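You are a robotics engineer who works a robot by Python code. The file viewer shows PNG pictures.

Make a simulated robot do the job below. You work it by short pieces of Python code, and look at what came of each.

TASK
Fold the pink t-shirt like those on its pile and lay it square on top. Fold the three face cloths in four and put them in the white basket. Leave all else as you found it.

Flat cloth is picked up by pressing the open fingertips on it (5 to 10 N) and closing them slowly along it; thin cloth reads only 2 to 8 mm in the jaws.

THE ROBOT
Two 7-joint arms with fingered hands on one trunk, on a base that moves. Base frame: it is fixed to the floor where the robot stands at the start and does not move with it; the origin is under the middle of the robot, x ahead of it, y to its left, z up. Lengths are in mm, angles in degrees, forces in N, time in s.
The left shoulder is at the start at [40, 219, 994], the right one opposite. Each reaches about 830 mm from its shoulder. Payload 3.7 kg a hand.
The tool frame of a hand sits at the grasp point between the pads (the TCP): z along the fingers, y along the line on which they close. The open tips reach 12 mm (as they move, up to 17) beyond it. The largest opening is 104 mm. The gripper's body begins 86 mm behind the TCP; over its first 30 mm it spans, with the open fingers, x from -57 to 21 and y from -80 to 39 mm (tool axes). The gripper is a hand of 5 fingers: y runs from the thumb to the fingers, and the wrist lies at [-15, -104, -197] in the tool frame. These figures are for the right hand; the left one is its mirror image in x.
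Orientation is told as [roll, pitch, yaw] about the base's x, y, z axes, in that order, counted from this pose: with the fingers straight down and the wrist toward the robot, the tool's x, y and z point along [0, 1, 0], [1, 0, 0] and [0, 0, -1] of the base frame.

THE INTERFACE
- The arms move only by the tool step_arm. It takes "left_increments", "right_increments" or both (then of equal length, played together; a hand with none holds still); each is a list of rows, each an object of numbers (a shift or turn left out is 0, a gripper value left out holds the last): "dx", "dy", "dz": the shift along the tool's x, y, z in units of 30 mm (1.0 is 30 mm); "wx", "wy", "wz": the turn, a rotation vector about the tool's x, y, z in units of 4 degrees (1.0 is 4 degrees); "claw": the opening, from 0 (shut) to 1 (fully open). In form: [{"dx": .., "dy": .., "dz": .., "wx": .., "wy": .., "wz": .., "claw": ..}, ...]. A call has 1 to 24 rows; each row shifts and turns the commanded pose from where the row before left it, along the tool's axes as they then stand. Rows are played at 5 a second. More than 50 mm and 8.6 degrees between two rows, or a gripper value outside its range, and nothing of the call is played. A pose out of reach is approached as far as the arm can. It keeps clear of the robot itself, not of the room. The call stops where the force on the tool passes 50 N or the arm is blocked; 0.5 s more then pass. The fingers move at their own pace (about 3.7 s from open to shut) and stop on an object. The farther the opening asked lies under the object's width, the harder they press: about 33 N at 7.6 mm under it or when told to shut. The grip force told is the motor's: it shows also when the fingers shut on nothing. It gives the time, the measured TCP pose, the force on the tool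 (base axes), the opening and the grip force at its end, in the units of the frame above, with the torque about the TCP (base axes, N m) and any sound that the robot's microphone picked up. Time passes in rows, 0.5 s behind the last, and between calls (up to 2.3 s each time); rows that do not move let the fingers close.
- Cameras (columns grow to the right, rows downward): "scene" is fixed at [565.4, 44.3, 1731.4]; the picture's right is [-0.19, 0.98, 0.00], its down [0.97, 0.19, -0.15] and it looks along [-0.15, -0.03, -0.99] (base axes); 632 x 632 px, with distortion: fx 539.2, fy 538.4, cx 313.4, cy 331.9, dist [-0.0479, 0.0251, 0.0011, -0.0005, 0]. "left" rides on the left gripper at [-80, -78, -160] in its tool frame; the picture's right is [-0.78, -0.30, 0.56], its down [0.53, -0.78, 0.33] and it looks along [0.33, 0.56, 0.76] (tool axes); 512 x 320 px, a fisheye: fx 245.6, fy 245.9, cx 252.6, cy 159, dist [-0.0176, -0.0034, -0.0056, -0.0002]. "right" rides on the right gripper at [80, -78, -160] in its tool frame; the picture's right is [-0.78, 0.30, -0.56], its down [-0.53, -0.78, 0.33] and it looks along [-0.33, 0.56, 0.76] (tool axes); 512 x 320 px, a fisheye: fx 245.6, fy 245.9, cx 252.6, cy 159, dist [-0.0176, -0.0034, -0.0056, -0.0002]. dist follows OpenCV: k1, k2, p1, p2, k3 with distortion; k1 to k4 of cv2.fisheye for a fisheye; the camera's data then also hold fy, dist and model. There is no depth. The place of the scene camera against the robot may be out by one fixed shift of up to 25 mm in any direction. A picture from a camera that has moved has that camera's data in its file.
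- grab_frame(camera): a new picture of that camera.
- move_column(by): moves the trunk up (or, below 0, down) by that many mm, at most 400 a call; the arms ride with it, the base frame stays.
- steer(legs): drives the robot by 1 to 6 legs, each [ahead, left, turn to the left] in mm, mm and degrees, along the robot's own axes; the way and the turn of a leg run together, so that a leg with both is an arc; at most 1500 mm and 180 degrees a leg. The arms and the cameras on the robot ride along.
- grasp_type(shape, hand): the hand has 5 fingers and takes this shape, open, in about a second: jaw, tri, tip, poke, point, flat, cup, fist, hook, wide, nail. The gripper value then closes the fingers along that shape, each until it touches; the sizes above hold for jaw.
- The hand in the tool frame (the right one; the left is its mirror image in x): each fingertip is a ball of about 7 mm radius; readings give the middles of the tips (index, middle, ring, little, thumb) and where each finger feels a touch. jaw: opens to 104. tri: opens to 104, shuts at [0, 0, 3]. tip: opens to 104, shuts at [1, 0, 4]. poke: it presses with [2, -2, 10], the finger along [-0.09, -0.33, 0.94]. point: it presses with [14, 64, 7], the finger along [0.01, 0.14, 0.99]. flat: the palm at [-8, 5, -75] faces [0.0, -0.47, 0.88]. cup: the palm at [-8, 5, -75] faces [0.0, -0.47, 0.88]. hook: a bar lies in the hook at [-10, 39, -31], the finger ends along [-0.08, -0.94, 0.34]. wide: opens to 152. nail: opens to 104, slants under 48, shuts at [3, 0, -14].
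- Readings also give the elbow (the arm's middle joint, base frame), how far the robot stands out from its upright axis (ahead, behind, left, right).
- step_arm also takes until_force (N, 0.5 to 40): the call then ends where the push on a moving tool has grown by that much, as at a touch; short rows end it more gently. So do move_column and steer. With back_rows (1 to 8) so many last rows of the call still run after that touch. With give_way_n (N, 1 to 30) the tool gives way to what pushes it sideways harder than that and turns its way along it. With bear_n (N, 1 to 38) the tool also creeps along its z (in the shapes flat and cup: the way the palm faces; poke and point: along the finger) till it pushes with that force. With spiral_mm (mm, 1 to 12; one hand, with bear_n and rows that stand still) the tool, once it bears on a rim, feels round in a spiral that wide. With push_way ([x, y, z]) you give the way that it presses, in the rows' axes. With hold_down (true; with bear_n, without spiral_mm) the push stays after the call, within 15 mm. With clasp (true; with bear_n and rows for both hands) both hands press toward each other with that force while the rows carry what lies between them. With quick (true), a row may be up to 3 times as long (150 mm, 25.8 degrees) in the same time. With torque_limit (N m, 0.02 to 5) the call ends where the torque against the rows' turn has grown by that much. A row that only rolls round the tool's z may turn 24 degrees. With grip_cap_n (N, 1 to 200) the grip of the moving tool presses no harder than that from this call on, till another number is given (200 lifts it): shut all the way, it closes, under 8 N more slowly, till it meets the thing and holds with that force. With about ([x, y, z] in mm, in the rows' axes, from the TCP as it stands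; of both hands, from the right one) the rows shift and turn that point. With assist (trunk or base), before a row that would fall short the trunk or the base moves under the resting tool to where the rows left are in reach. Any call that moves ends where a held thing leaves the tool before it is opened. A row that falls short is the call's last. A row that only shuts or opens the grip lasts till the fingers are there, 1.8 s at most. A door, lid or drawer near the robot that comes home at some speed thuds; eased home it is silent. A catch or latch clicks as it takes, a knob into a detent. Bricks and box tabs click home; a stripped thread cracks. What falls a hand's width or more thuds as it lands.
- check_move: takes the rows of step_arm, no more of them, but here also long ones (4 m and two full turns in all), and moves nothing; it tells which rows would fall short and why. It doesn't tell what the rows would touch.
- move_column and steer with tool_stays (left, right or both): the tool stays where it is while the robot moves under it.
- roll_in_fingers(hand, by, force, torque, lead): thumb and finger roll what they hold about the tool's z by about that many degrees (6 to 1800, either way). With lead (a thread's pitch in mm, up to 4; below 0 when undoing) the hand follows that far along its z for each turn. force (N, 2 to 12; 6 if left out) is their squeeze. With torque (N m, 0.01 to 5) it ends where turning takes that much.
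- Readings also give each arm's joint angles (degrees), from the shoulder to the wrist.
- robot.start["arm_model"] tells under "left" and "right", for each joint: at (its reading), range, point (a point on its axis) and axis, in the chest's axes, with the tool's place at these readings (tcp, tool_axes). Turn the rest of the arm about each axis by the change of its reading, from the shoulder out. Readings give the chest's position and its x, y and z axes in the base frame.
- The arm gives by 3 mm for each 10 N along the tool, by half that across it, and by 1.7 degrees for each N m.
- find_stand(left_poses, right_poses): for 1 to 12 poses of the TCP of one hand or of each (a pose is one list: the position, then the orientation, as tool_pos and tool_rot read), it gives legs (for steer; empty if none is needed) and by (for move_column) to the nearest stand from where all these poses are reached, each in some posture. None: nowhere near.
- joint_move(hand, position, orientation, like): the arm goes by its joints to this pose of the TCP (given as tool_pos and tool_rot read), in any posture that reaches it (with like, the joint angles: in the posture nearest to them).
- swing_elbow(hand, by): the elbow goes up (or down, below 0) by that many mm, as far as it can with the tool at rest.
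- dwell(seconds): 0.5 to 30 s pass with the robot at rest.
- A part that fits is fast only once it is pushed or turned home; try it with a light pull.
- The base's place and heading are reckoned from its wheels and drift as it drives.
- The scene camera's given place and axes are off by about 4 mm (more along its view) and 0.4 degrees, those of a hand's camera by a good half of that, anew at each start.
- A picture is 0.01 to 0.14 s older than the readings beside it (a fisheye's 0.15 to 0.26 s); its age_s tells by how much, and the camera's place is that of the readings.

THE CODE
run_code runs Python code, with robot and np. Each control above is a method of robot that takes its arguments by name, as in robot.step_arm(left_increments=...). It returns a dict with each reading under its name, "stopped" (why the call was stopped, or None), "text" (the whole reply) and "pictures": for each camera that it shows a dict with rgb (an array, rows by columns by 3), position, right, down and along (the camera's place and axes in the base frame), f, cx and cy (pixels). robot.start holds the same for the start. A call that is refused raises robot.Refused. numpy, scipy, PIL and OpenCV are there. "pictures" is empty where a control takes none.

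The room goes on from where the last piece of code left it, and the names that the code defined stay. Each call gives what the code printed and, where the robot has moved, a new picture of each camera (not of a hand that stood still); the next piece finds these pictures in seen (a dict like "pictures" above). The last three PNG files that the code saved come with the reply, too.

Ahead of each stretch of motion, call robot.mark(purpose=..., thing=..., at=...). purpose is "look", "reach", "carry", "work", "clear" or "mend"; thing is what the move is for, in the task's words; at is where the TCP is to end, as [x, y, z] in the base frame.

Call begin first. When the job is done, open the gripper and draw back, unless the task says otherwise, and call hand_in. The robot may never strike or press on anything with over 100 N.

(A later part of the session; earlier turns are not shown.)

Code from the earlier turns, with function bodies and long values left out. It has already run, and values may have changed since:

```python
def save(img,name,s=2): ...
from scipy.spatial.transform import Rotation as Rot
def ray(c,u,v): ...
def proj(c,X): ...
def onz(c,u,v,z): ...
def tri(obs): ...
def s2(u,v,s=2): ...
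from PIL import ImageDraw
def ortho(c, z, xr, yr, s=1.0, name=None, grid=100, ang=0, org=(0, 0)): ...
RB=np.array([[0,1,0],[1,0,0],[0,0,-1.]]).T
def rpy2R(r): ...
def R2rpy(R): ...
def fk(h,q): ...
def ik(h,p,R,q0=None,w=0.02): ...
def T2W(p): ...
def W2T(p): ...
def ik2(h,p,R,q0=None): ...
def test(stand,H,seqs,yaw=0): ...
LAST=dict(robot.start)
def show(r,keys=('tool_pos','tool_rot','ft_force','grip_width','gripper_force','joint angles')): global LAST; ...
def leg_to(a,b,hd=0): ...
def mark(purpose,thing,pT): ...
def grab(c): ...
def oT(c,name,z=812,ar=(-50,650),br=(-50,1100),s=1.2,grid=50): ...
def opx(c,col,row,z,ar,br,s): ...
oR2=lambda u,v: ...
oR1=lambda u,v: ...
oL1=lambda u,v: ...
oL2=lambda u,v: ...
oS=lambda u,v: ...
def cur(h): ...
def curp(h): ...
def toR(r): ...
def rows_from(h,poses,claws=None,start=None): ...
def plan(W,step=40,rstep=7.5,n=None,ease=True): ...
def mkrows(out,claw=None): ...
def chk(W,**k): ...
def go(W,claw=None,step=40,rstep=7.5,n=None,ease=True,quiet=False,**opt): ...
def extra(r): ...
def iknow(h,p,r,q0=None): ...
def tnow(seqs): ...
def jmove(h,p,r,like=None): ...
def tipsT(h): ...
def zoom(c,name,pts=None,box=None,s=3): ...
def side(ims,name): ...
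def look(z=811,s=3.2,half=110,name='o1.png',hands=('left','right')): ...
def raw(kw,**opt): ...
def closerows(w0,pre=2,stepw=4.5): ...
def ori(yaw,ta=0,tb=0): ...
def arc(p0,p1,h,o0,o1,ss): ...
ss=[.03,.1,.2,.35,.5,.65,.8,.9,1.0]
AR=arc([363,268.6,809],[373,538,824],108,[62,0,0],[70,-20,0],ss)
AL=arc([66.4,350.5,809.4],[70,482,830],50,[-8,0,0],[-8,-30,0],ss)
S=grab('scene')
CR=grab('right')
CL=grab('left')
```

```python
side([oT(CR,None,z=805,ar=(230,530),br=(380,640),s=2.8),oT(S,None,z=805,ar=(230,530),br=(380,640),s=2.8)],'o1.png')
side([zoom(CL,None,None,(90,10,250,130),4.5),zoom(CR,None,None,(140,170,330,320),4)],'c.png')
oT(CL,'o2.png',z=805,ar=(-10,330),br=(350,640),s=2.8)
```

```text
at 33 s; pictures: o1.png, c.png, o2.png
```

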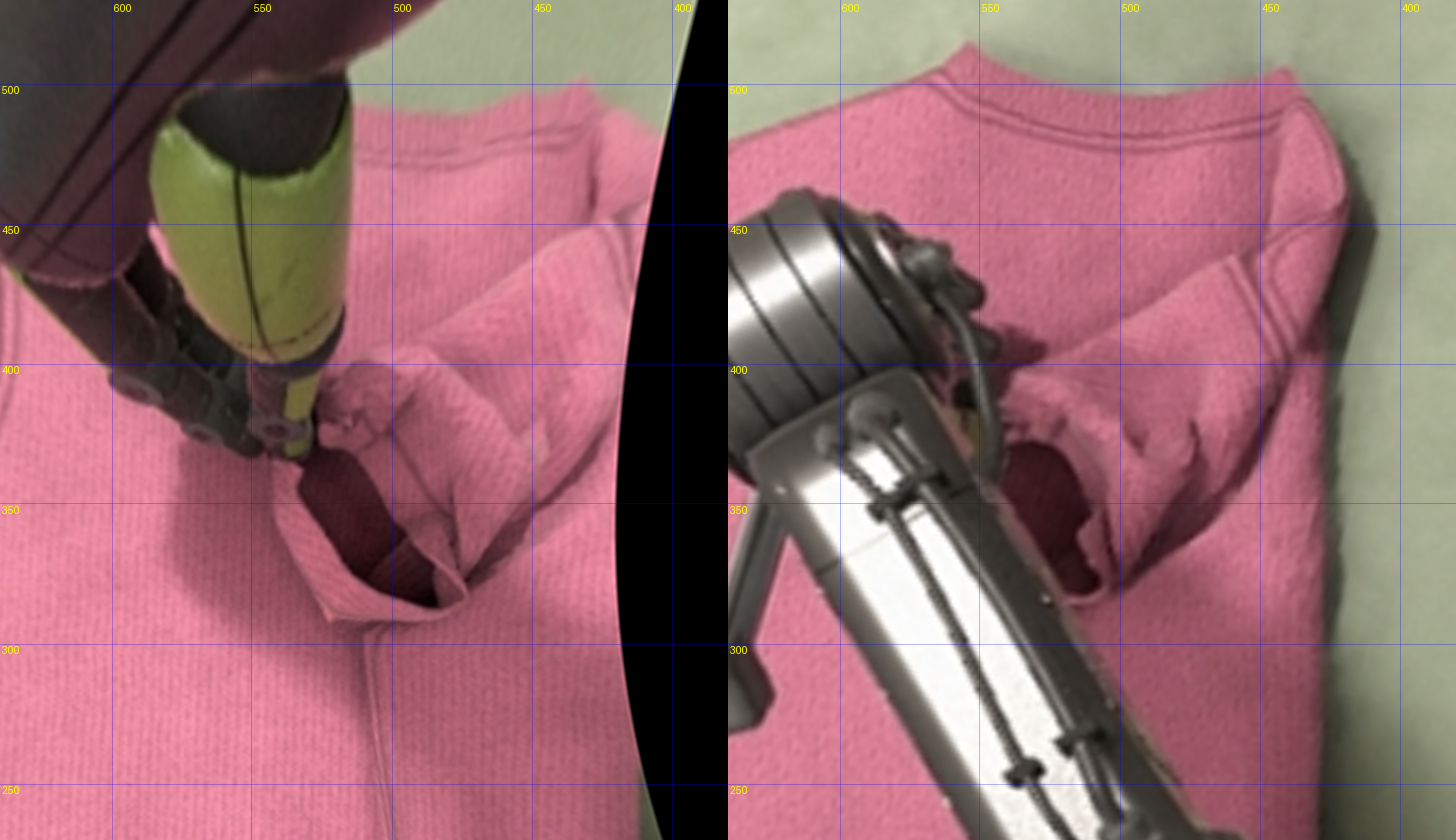

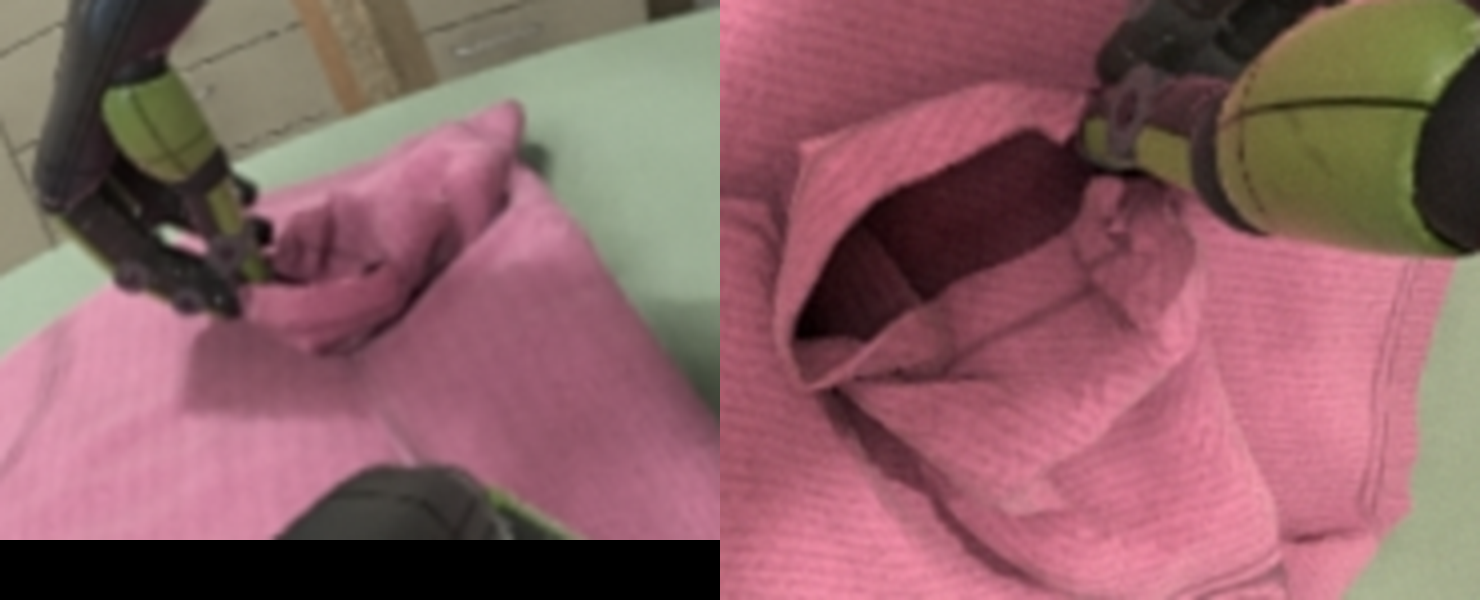

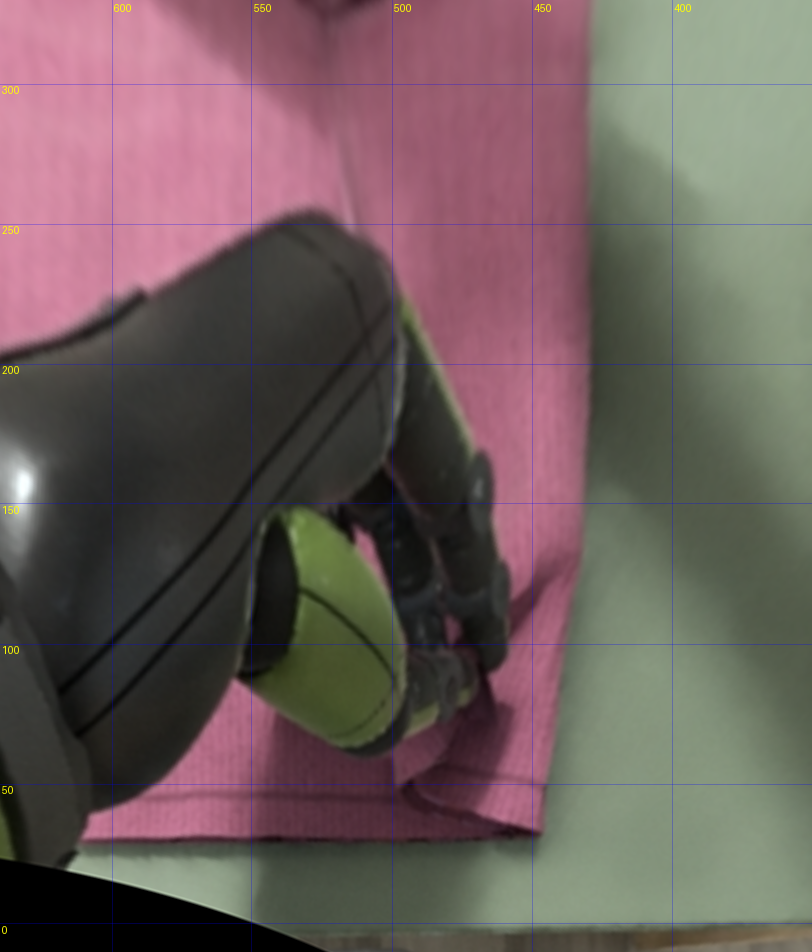

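```python
mark('mend','pink t-shirt (lay the bunched side back)',[363,266,815])
AR=arc([373,538,824],[361,266,814],115,[70,-20,0],[62,0,0],ss)
AL=arc([70,482,830],[62,346,815],48,[-8,-30,0],[-8,0,0],ss)
r=go({'right':AR,'left':AL},step=25)
r=raw(dict(left_increments=[{'claw':.33}],right_increments=[{'claw':.33}]))
mark('clear','pink t-shirt',[361,290,930])
r=go({'right':[([361,266,850],None),([330,300,930],[0,0,45])],'left':[([62,348,850],None),([90,480,930],[0,0,-15])]},step=35)
S=grab('scene');oT(S,'o1.png',z=803,ar=(-30,600),br=(150,850),s=1.8)
```

```text
t 37.8 stopped: None
  left T [ 63.  346.2 814.4] [-0.1 -0.5 -8.2] F [0.2 0.  0.2] w 4.7 g 32.5 q [  54.  -12.  -94.  100.   18. -104.   95.]
  right T [360.7 265.2 815. ] [ 0.2  0.  62.3] F [-0.2  0.2  0. ] w 0.0 g 33.0 q [ 64.  36. -64.  51.  99. -64. -61.]
  base T [-242.1  525.2] -0.8 H 1158.1
   >> left joints allow a turn about the tool's z of: [170.0, -20.0]
   >> right joints allow a turn about the tool's z of: [170.0, -20.0]
t 39.1 stopped: None
  left T [ 63.  346.4 814.1] [-0.1 -0.4 -8.2] F [-0.  -0.1  0. ] w 35.6 g 0.0 q [  54.  -12.  -94.   99.   18. -104.   95.]
  right T [361.1 265.6 814.9] [ 0.1  0.  62.3] F [-0.1  0.   0.1] w 35.1 g 0.0 q [ 64.  36. -64.  51.  99. -64. -61.]
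  base T [-242.1  525.2] -0.8 H 1158.1
   >> left_mean force: [0.04, 0.02, -0.02]
   >> right_mean force: [-0.14, 0.05, 0.12]
   >> left joints allow a turn about the tool's z of: [170.0, -20.0]
   >> right joints allow a turn about the tool's z of: [170.0, -20.0]
t 41.0 stopped: None
  left T [ 89.1 479.4 930.4] [  0.1   0.2 -14.5] F [-0.5 -0.3 -0.1] w 35.5 g 0.0 q [  83.   12.  -92.  130.   47. -100.  100.]
  right T [330.1 299.7 930.1] [-0.2  0.3 44.9] F [ 0.1 -0.   0. ] w 35.1 g 0.1 q [ 73.  48. -68.  84.  86. -61. -15.]
  base T [-242.1  525.2] -0.8 H 1159.3
   >> left joints allow a turn about the tool's z of: [260.0, -80.0]
   >> right joints allow a turn about the tool's z of: [180.0, -70.0]
at 41 s; pictures: scene, right, left, o1.png
```

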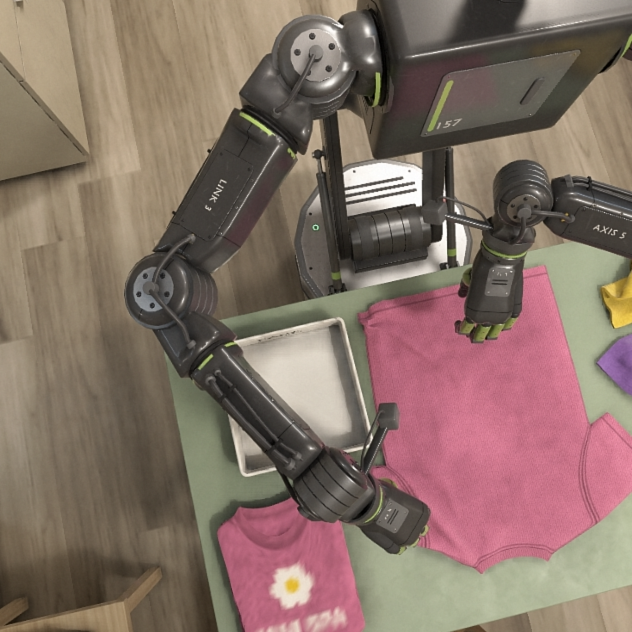

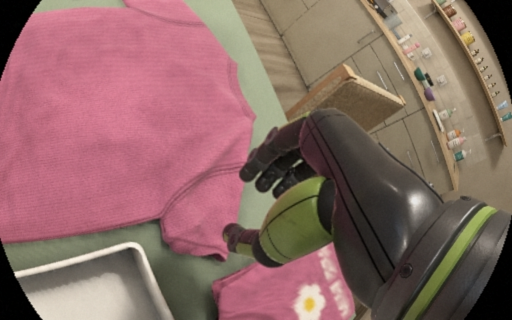

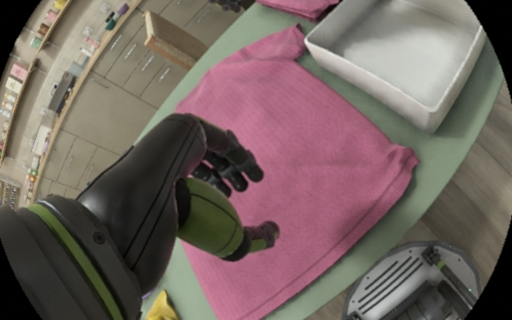

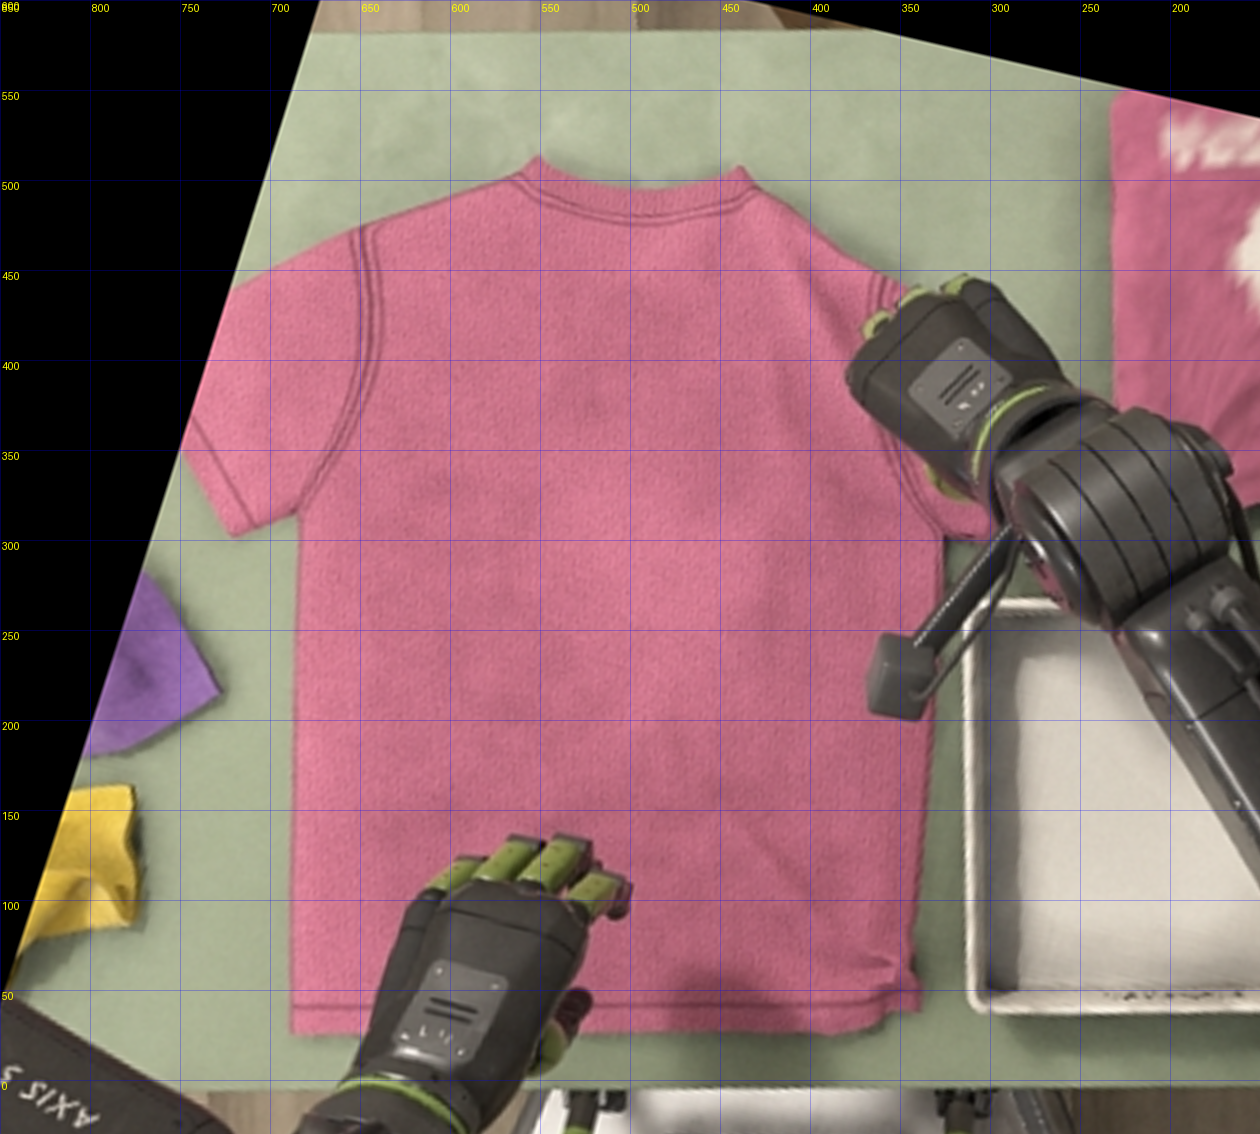

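```python
CR=grab('right');CL=grab('left')
side([oT(CR,None,z=803,ar=(250,520),br=(190,450),s=2.8),oT(CL,None,z=803,ar=(250,520),br=(190,450),s=2.8)],'o1.png')
side([zoom(CL,None,None,(330,100,450,230),5),zoom(CR,None,None,(140,150,290,290),5)],'c.png')
```

```text
at 41 s; pictures: o1.png, c.png
```

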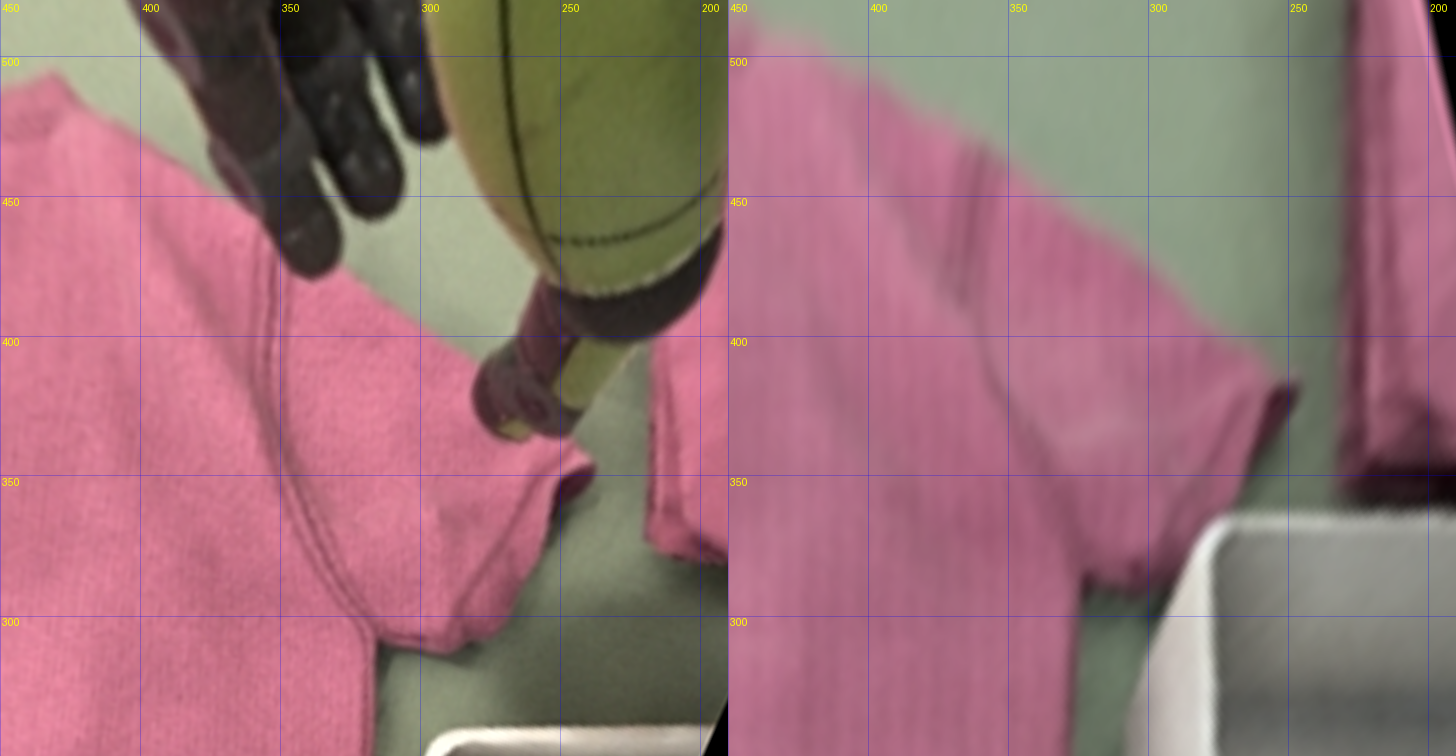

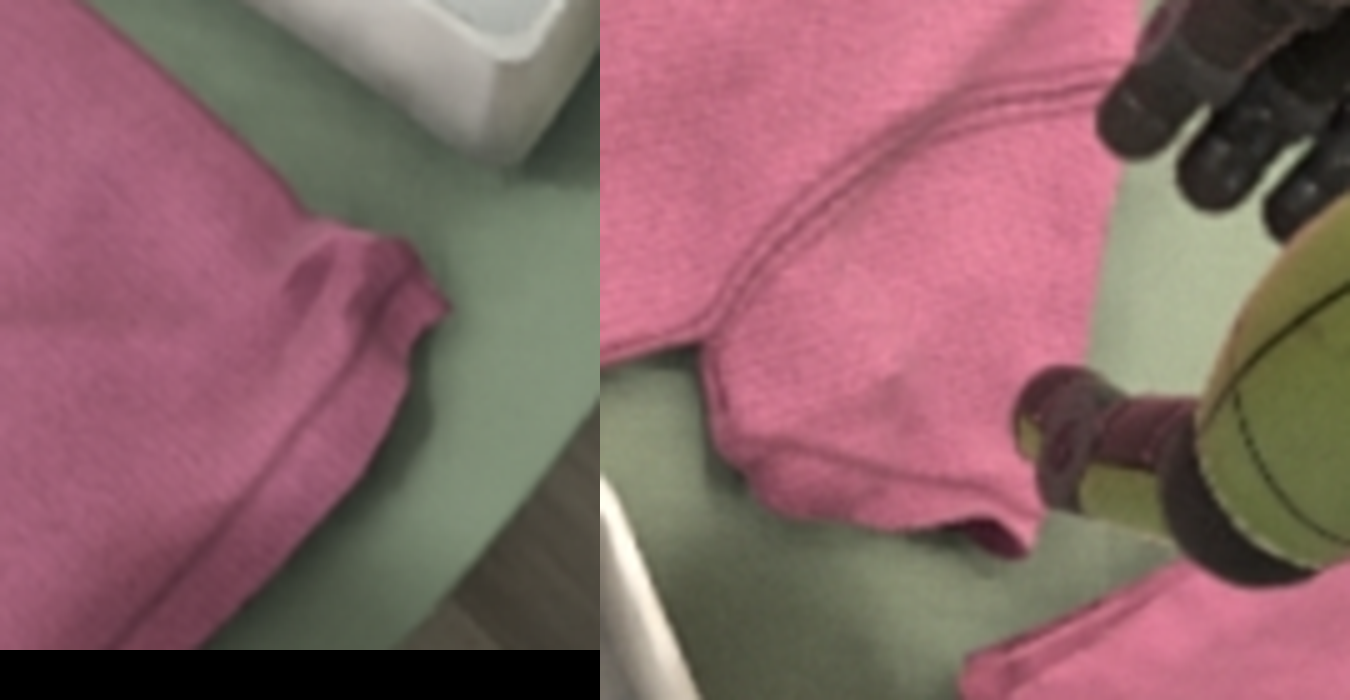

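```python
mark('reach','pink t-shirt (right sleeve tip and hem corner)',[356,253,812])
for h in ['left','right']:
    r=robot.grasp_type(shape='tip',hand=h); show(r); print(r[h+'_fingertips'])
r=go({'right':[([356,262,865],[0,0,65])],'left':[([70,400,905],[0,0,-10]),([58,352,850],[0,0,-8])]},claw=28,n=13)
print(LAST['right_fingertips'],LAST['left_fingertips'])
look(z=802)
```

```text
t 41.9 stopped: None
  left T [ 89.2 479.5 930.4] [  0.2   0.3 -14.5] F [-0.  -0.1  0.3] w 97.0 g 0.1 q [  83.   12.  -92.  130.   47. -100.  100.]
  right T [330.1 299.9 930.1] [-0.2  0.3 45. ] F [-0.  -0.1  0.1] w 35.1 g 0.1 q [ 73.  48. -68.  84.  86. -61. -15.]
  base T [-242.1  525.2] -0.8 H 1159.4
[[-0.4, 57.3, 3.0], [9.2, -4.4, -43.8], [25.1, -7.2, -51.0], [35.7, -9.3, -57.6], [0.1, -58.6, 1.9]]
t 42.9 stopped: None
  left T [ 89.3 479.6 930.4] [  0.2   0.3 -14.5] F [-0.1  0.  -0.2] w 101.5 g 0.1 q [  83.   12.  -92.  130.   47. -100.  100.]
  right T [330.1 299.9 930.2] [-0.2  0.3 45. ] F [-0.  -0.1  0.2] w 97.8 g 0.0 q [ 73.  48. -68.  84.  86. -61. -15.]
  base T [-242.1  525.2] -0.8 H 1159.4
[[-0.4, 59.3, 1.7], [-8.9, -4.8, -44.2], [-25.2, -7.1, -50.8], [-36.8, -8.7, -55.1], [0.5, -58.8, 1.4]]
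Traceback (most recent call last):
  File "code25", line 5, in <module>
    r=go({'right':[([356,262,865],[0,0,65])],'left':[([70,400,905],[0,0,-10]),([58,352,850],[0,0,-8])]},claw=28,n=13)
  File "code10", line 60, in go
    kw=mkrows(plan(W,step,rstep,n,ease),claw); N=len(next(iter(kw.values())))
              ~~~~^^^^^^^^^^^^^^^^^^^^^
  File "code10", line 37, in plan
    Pp=PchipInterpolator(t,ps,axis=0)(s); Q=Slerp(t,Rr)(s).as_matrix()
       ~~~~~~~~~~~~~~~~~^^^^^^^^^^^^^
ValueError: The length of `y` along `axis`=0 doesn't match the length of `x`
at 43 s; pictures: scene, right, left
```

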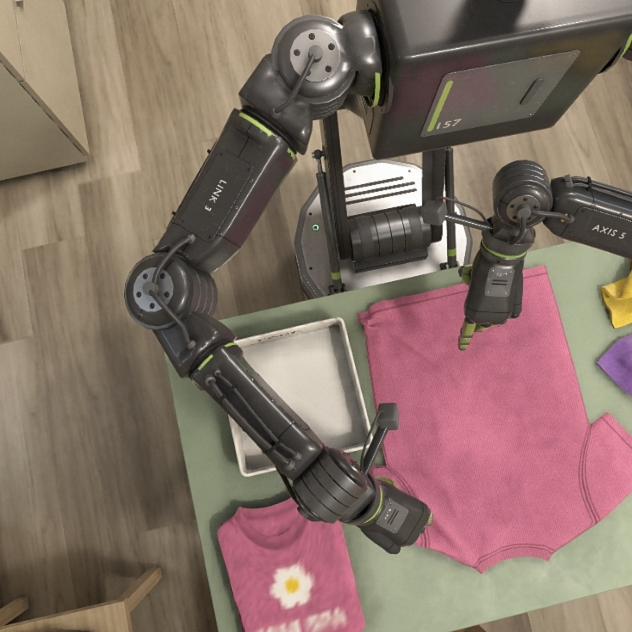

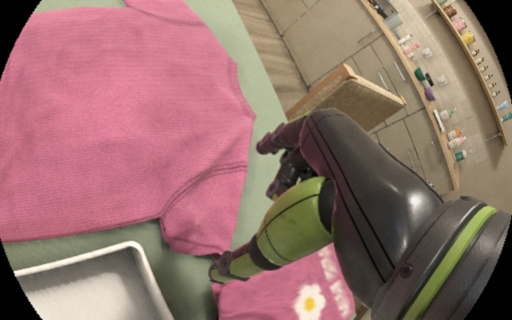

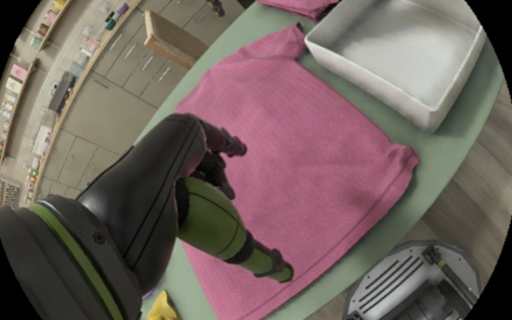

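```python
r=go({'right':[([345,280,900],[0,0,56]),([356,260,855],[0,0,65])],'left':[([70,400,905],[0,0,-10]),([58,350,845],[0,0,-8])]},claw=28,n=13)
print(LAST['right_fingertips'],LAST['left_fingertips'])
def look(z=802,s=4.4,half=80,name='o1.png',hands=('left','right')):
    ims=[]
    for h in hands:
        c=grab(h); p,R=cur(h); globals()['C'+h[0].upper()]=c
        ar=(p[0]-half,p[0]+half); br=(p[1]-half,p[1]+half)
        im=oT(c,None,z=z,ar=ar,br=br,s=s,grid=20); d=ImageDraw.Draw(im)
        for t in list(tipsT(h)[[0,4]])+[p]:
            u=(br[1]-t[1])*s; v=(ar[1]-t[0])*s; d.ellipse([u-4,v-4,u+4,v+4],outline=(0,255,255))
        ims.append(im)
    side(ims,name)
look(z=803)
```

```text
t 48.0 stopped: None
  left T [ 57.6 350.7 844.9] [ 0.3  0.  -8.5] F [-0.2 -0.   0.2] w 25.0 g 0.0 q [  63.  -13.  -96.  103.   28. -106.  100.]
  right T [356.  260.8 854.4] [ 0.  -0.4 64.9] F [0. 0. 0.] w 28.7 g 0.0 q [ 67.  38. -64.  55. 101. -68. -60.]
  base T [-242.1  525.2] -0.8 H 1159.2
   >> left joints allow a turn about the tool's z of: [180.0, -20.0]
   >> right joints allow a turn about the tool's z of: [180.0, -20.0]
[[-0.2, 21.6, 3.9], [-9.5, -4.1, -46.9], [-24.6, -7.0, -55.3], [-37.2, -7.9, -61.7], [-0.4, -22.3, 2.9]] [[0.0, 20.2, 4.1], [8.5, -4.2, -47.4], [25.1, -7.0, -54.6], [37.9, -8.2, -61.2], [0.0, -21.8, 3.4]]
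at 48 s; pictures: scene, right, left, o1.png
```

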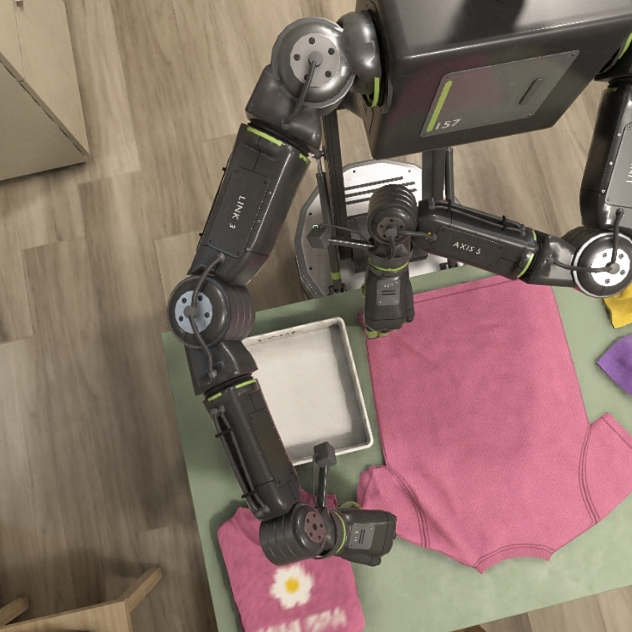

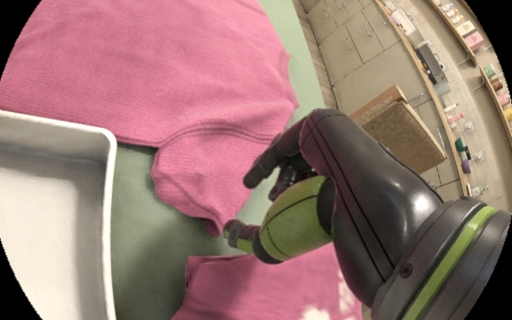

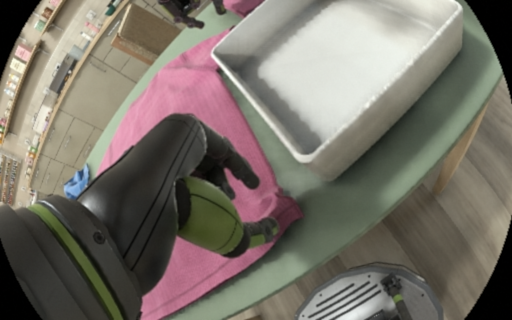

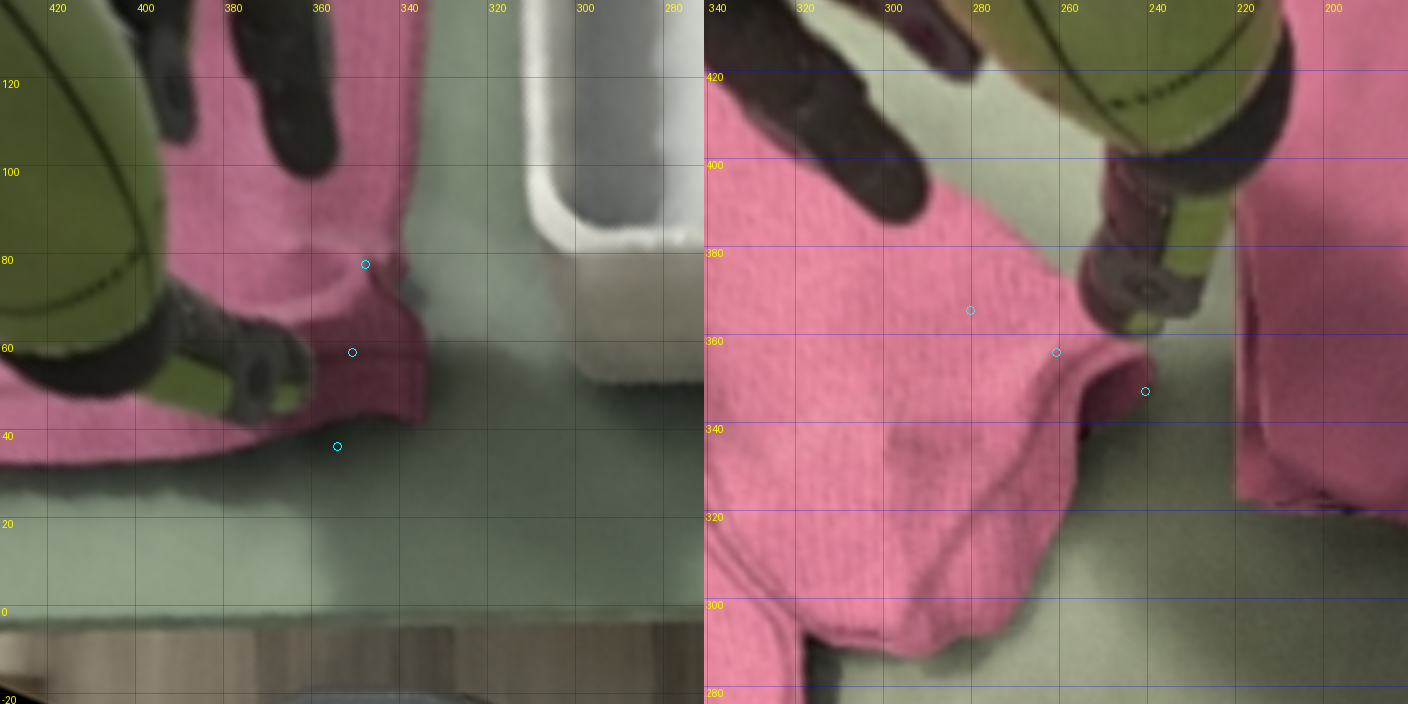

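```python
def pinch(W,w0,force=6,claw=None,pre=3,n=None):
    """W: final near-contact poses; go there, then press and close"""
    r=go(W,claw=claw,step=12,n=n,quiet=True,until_force=None) if False else go(W,claw=claw,step=12,n=n,quiet=True)
    if r['stopped']: return r
    cr=closerows(w0,pre=pre,stepw=4)
    return raw({h+'_increments':cr for h in W},bear_n=force)
mark('work','pink t-shirt (pinch right sleeve tip and hem corner)',[354,254,809])
r=pinch({'right':[([354,255,835],[0,0,65]),([354,254,812],None)],'left':[([54,346,830],[0,0,-1]),([53,345,813],None)]},24,claw={'right':22},pre=4)
print(LAST['right_fingertips'],LAST['left_fingertips'])
look(z=803)
```

```text
>> left joints allow a turn about the tool's z of: [180.0, -10.0]
   >> right joints allow a turn about the tool's z of: [170.0, -20.0]
t 53.7 stopped: None
  left T [ 53.1 343.8 809.5] [-0.3 -0.4 -0.9] F [ 0.5 -0.1  6.8] w 0.0 g 33.0 q [  53.  -15.  -95.   97.   17. -109.  101.]
  right T [353.1 253.6 804.8] [ 0.   0.  64.9] F [0.  0.3 0.3] w 0.0 g 32.5 q [ 63.  36. -64.  49. 101. -65. -66.]
  base T [-242.   525.2] -0.8 H 1159.0
   >> left_mean force: [-0.01, 0.13, 5.56]
   >> right_mean force: [0.22, 0.56, 4.82]
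   >> left joints allow a turn about the tool's z of: [180.0, -10.0]
   >> right joints allow a turn about the tool's z of: [170.0, -20.0]
[[5.4, -13.3, -4.5], [-9.7, 0.0, -53.3], [-24.7, -6.0, -61.4], [-35.9, -7.4, -68.0], [-5.6, 11.3, -5.2]] [[-1.2, 8.2, 4.9], [8.5, -4.4, -55.8], [25.0, -6.6, -62.8], [36.1, -8.0, -68.6], [-0.5, -5.4, 3.7]]
at 54 s; pictures: scene, right, left, o1.png
```

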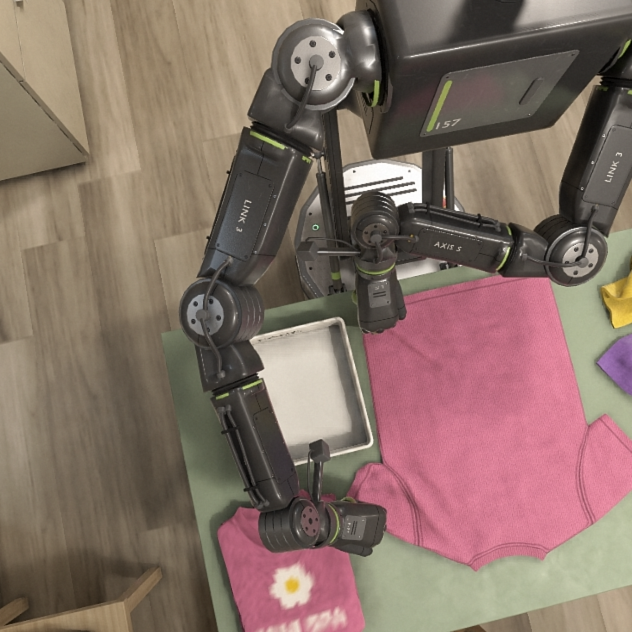

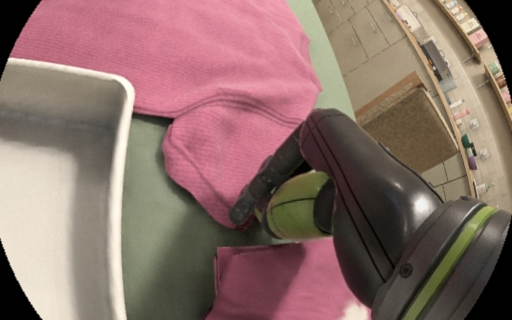

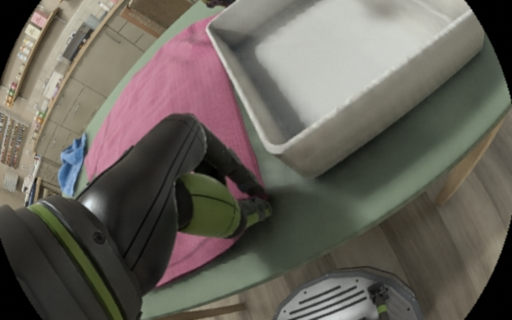

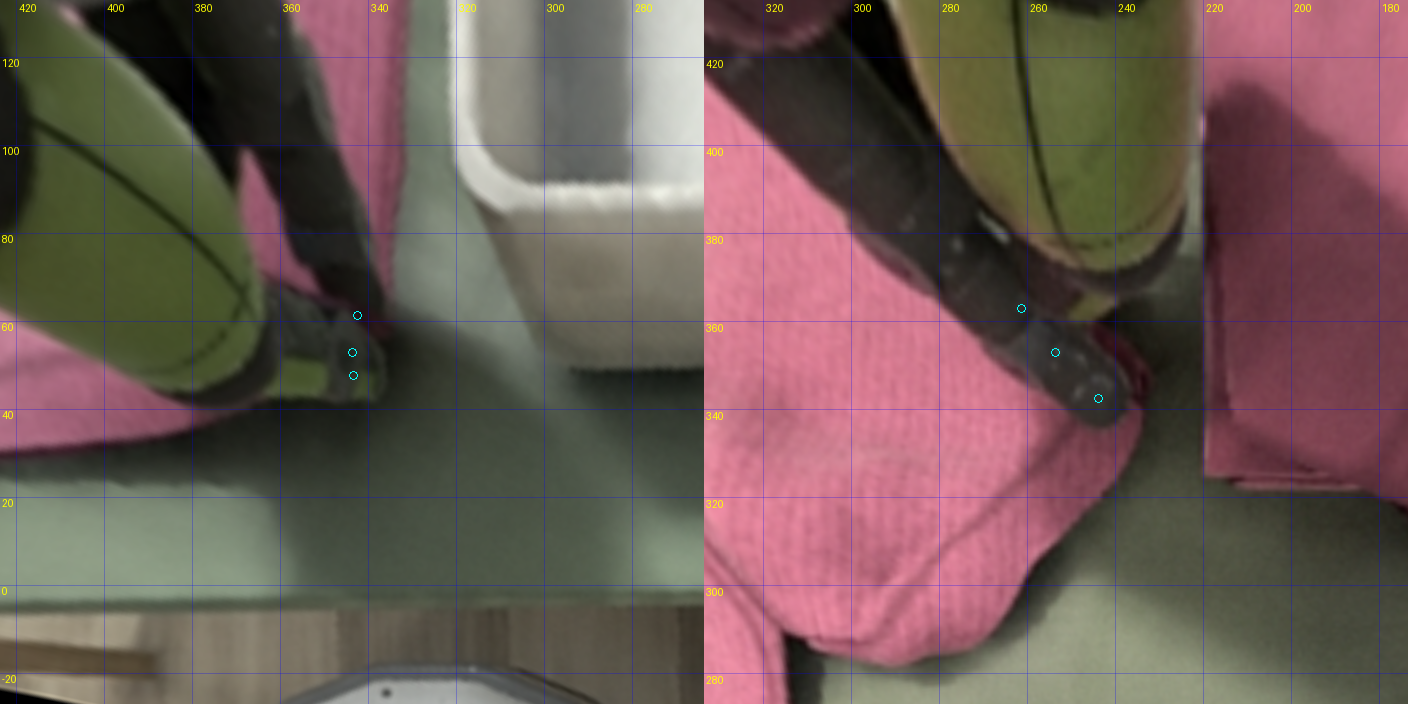

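```python
r=go({'right':[([353,258,828],None)],'left':[([53,346,826],None)]},n=3,grip_cap_n=12)
print(LAST['right_fingertips'],LAST['left_fingertips'])
CR=grab('right');CL=grab('left')
side([zoom(CL,None,None,(170,130,330,280),4.5),zoom(CR,None,None,(150,130,310,280),4.5)],'c.png')
```

```text
t 54.8 stopped: None
  left T [ 52.8 346.1 823. ] [-0.2 -0.1 -0.9] F [-0.1 -0.1 -0.3] w 0.0 g 12.7 q [  54.  -15.  -94.   98.   18. -111.  100.]
  right T [353.7 258.5 828.2] [ 0.   0.1 64.9] F [ 0.   0.  -0.3] w 0.0 g 2.7 q [ 65.  37. -64.  53. 100. -66. -62.]
  base T [-242.1  525.2] -0.8 H 1159.0
   >> left joints allow a turn about the tool's z of: [180.0, -10.0]
   >> right joints allow a turn about the tool's z of: [180.0, -20.0]
[[3.3, -9.9, -1.2], [-8.7, -0.2, -54.9], [-24.1, -4.3, -65.5], [-36.8, -4.5, -71.2], [-7.4, 8.4, -2.6]] [[-1.1, 7.4, 4.4], [7.5, -3.1, -58.5], [25.0, -4.1, -65.7], [36.9, -6.1, -71.0], [-0.3, -8.0, 4.1]]
at 55 s; pictures: scene, right, left, c.png
```

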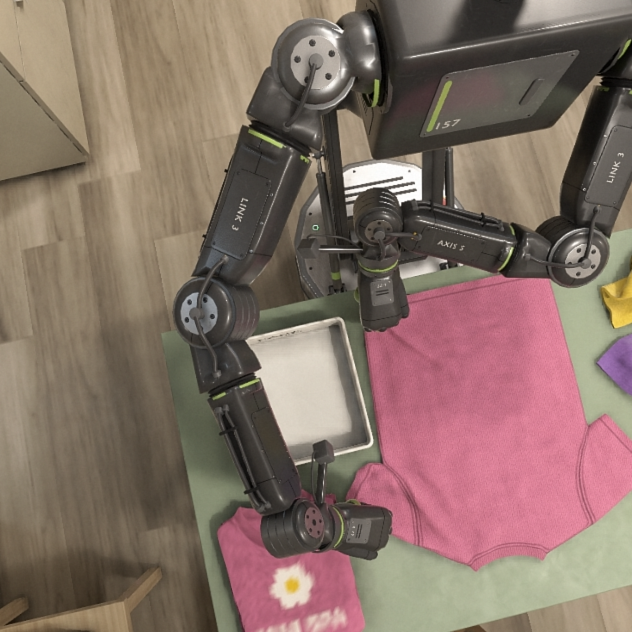

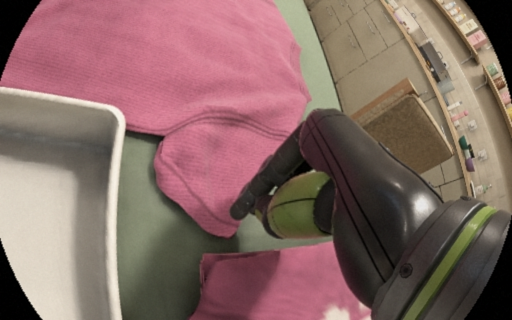

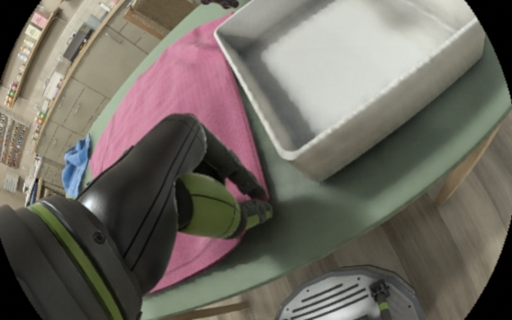

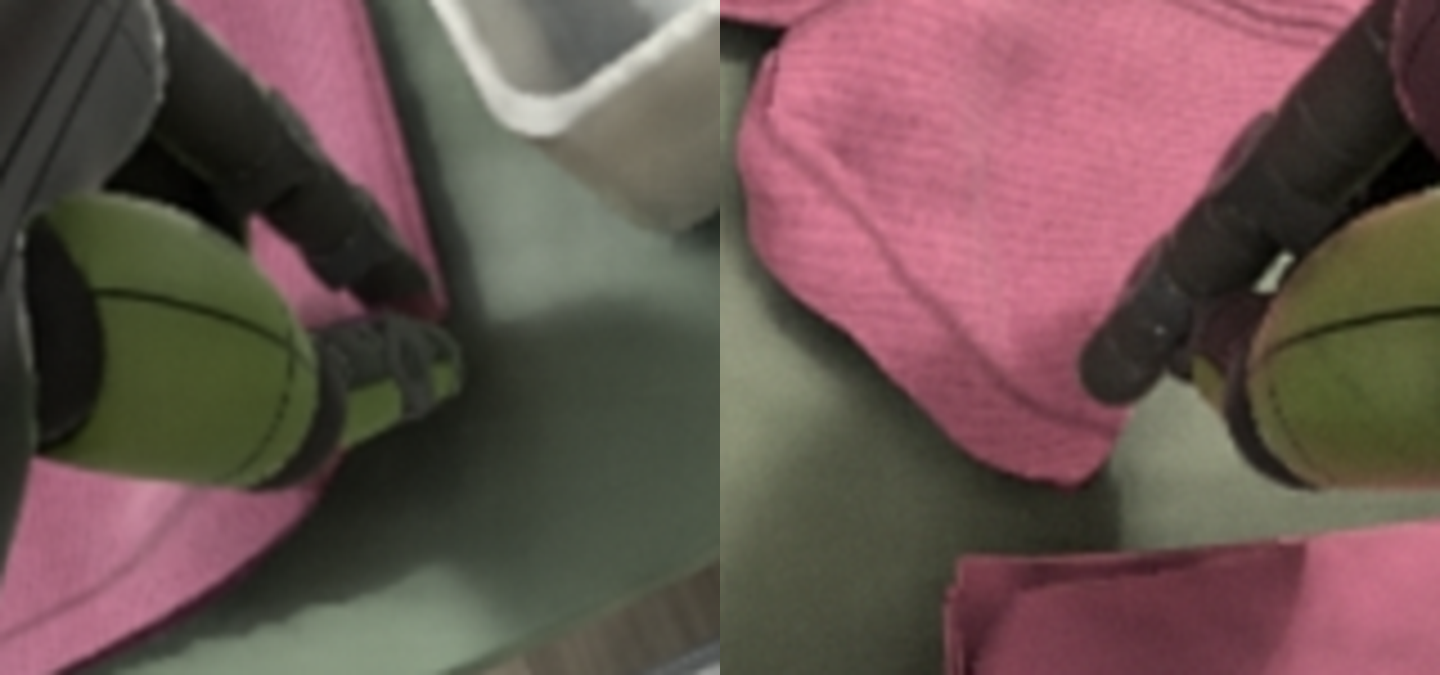

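```python
mark('mend','pink t-shirt (right sleeve tip, new pinch)',[343,250,809])
r=go({'right':[([344,252,838],[0,0,8])]},claw=30)
print(LAST['right_fingertips'])
look(z=803,hands=('right',),s=6)
```

```text
t 57.0 stopped: None
  left T [ 52.9 346.4 823.1] [-0.2 -0.1 -0.9] F [-0.4 -0.1 -0.2] w 0.0 g 12.2 q [  54.  -15.  -94.   98.   18. -111.  100.]
  right T [344.2 251.7 837.7] [-0.1 -0.1  8.1] F [-0.  -0.1  0. ] w 32.2 g 0.1 q [ 63.  49. -72.  86.  53. -54.  33.]
  base T [-242.1  525.2] -0.8 H 1158.5
   >> right joints allow a turn about the tool's z of: [130.0, -80.0]
[[-0.4, 21.1, 4.0], [-9.6, -3.4, -46.9], [-24.9, -7.9, -55.4], [-37.7, -8.8, -61.4], [0.3, -23.5, 2.6]]
at 57 s; pictures: scene, right, o1.png
```

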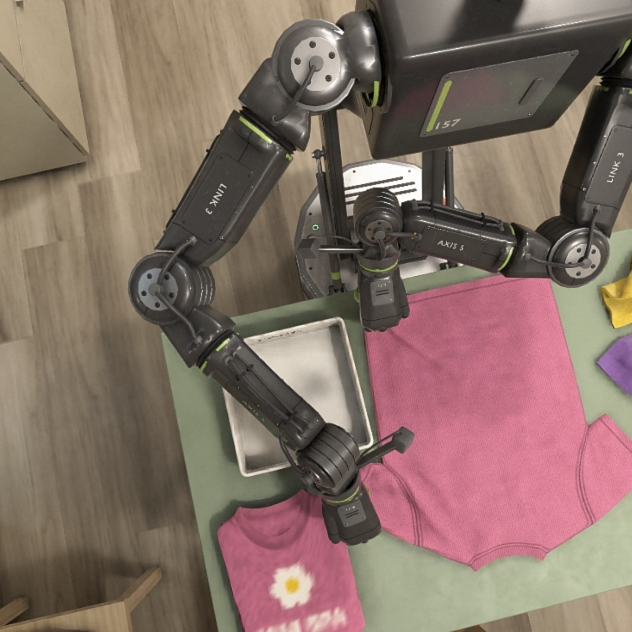

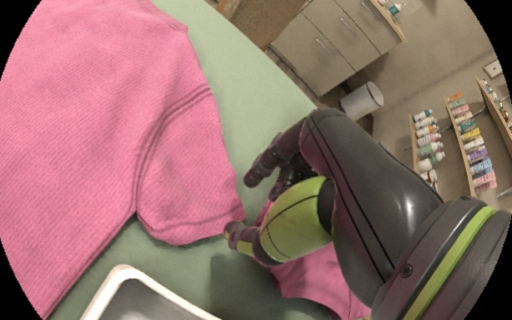

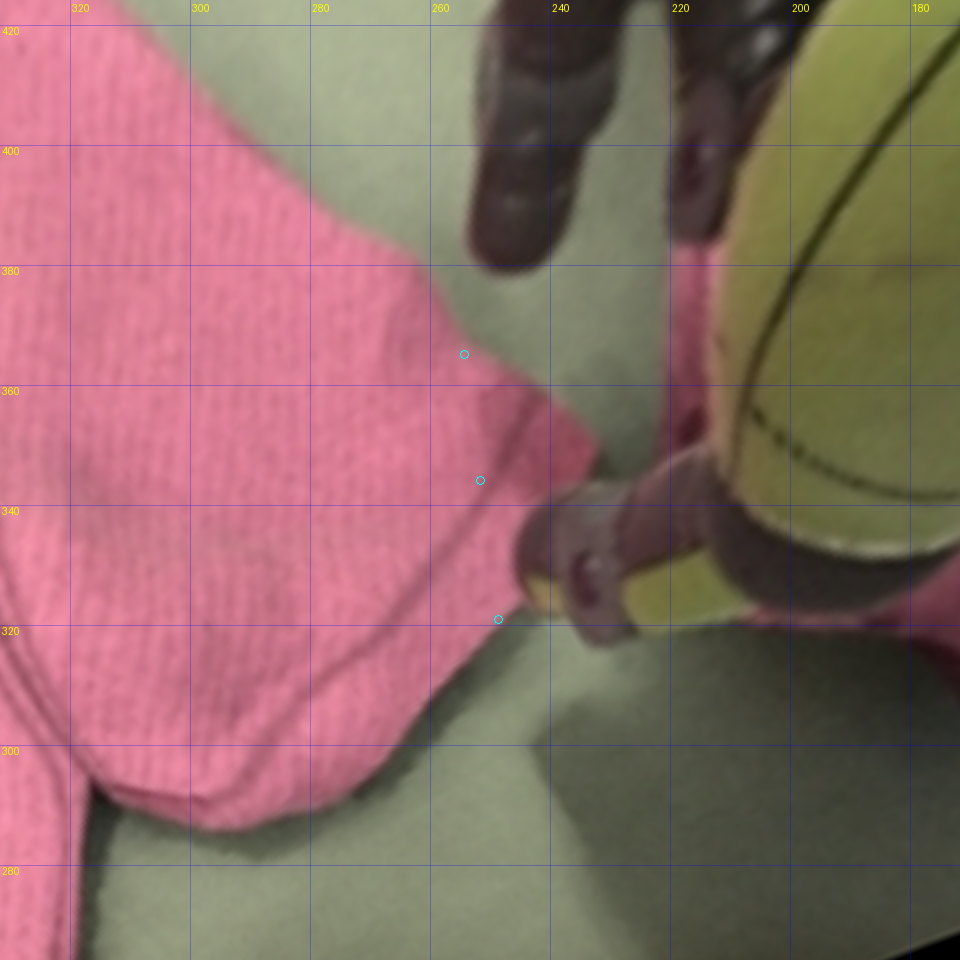

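```python
r=pinch({'right':[([344,253,812],None)]},26,claw=26,pre=4)
print(LAST['right_fingertips'])
CR=grab('right'); zoom(CR,'c.png',None,(150,130,310,280),5)
```

```text
>> right joints allow a turn about the tool's z of: [120.0, -80.0]
t 62.1 stopped: None
  left T [ 52.7 346.7 823.2] [-0.2 -0.1 -0.9] F [-0.2 -0.   0. ] w 0.0 g 12.2 q [  54.  -15.  -94.   98.   18. -111.  100.]
  right T [344.5 253.8 807.5] [-0.1 -0.3  8.2] F [0.  0.5 5.4] w 0.0 g 11.8 q [ 60.  47. -72.  84.  51. -50.  33.]
  base T [-242.1  525.2] -0.8 H 1158.6
   >> left_mean force: [-0.2, -0.05, -0.1]
   >> right_mean force: [-0.2, 0.01, 5.05]
   >> right joints allow a turn about the tool's z of: [120.0, -80.0]
[[0.5, 6.0, 4.8], [-7.3, -3.4, -53.9], [-24.5, -7.3, -62.6], [-36.2, -8.4, -68.0], [-0.2, -8.4, 2.8]]
at 62 s; pictures: scene, right, c.png
```

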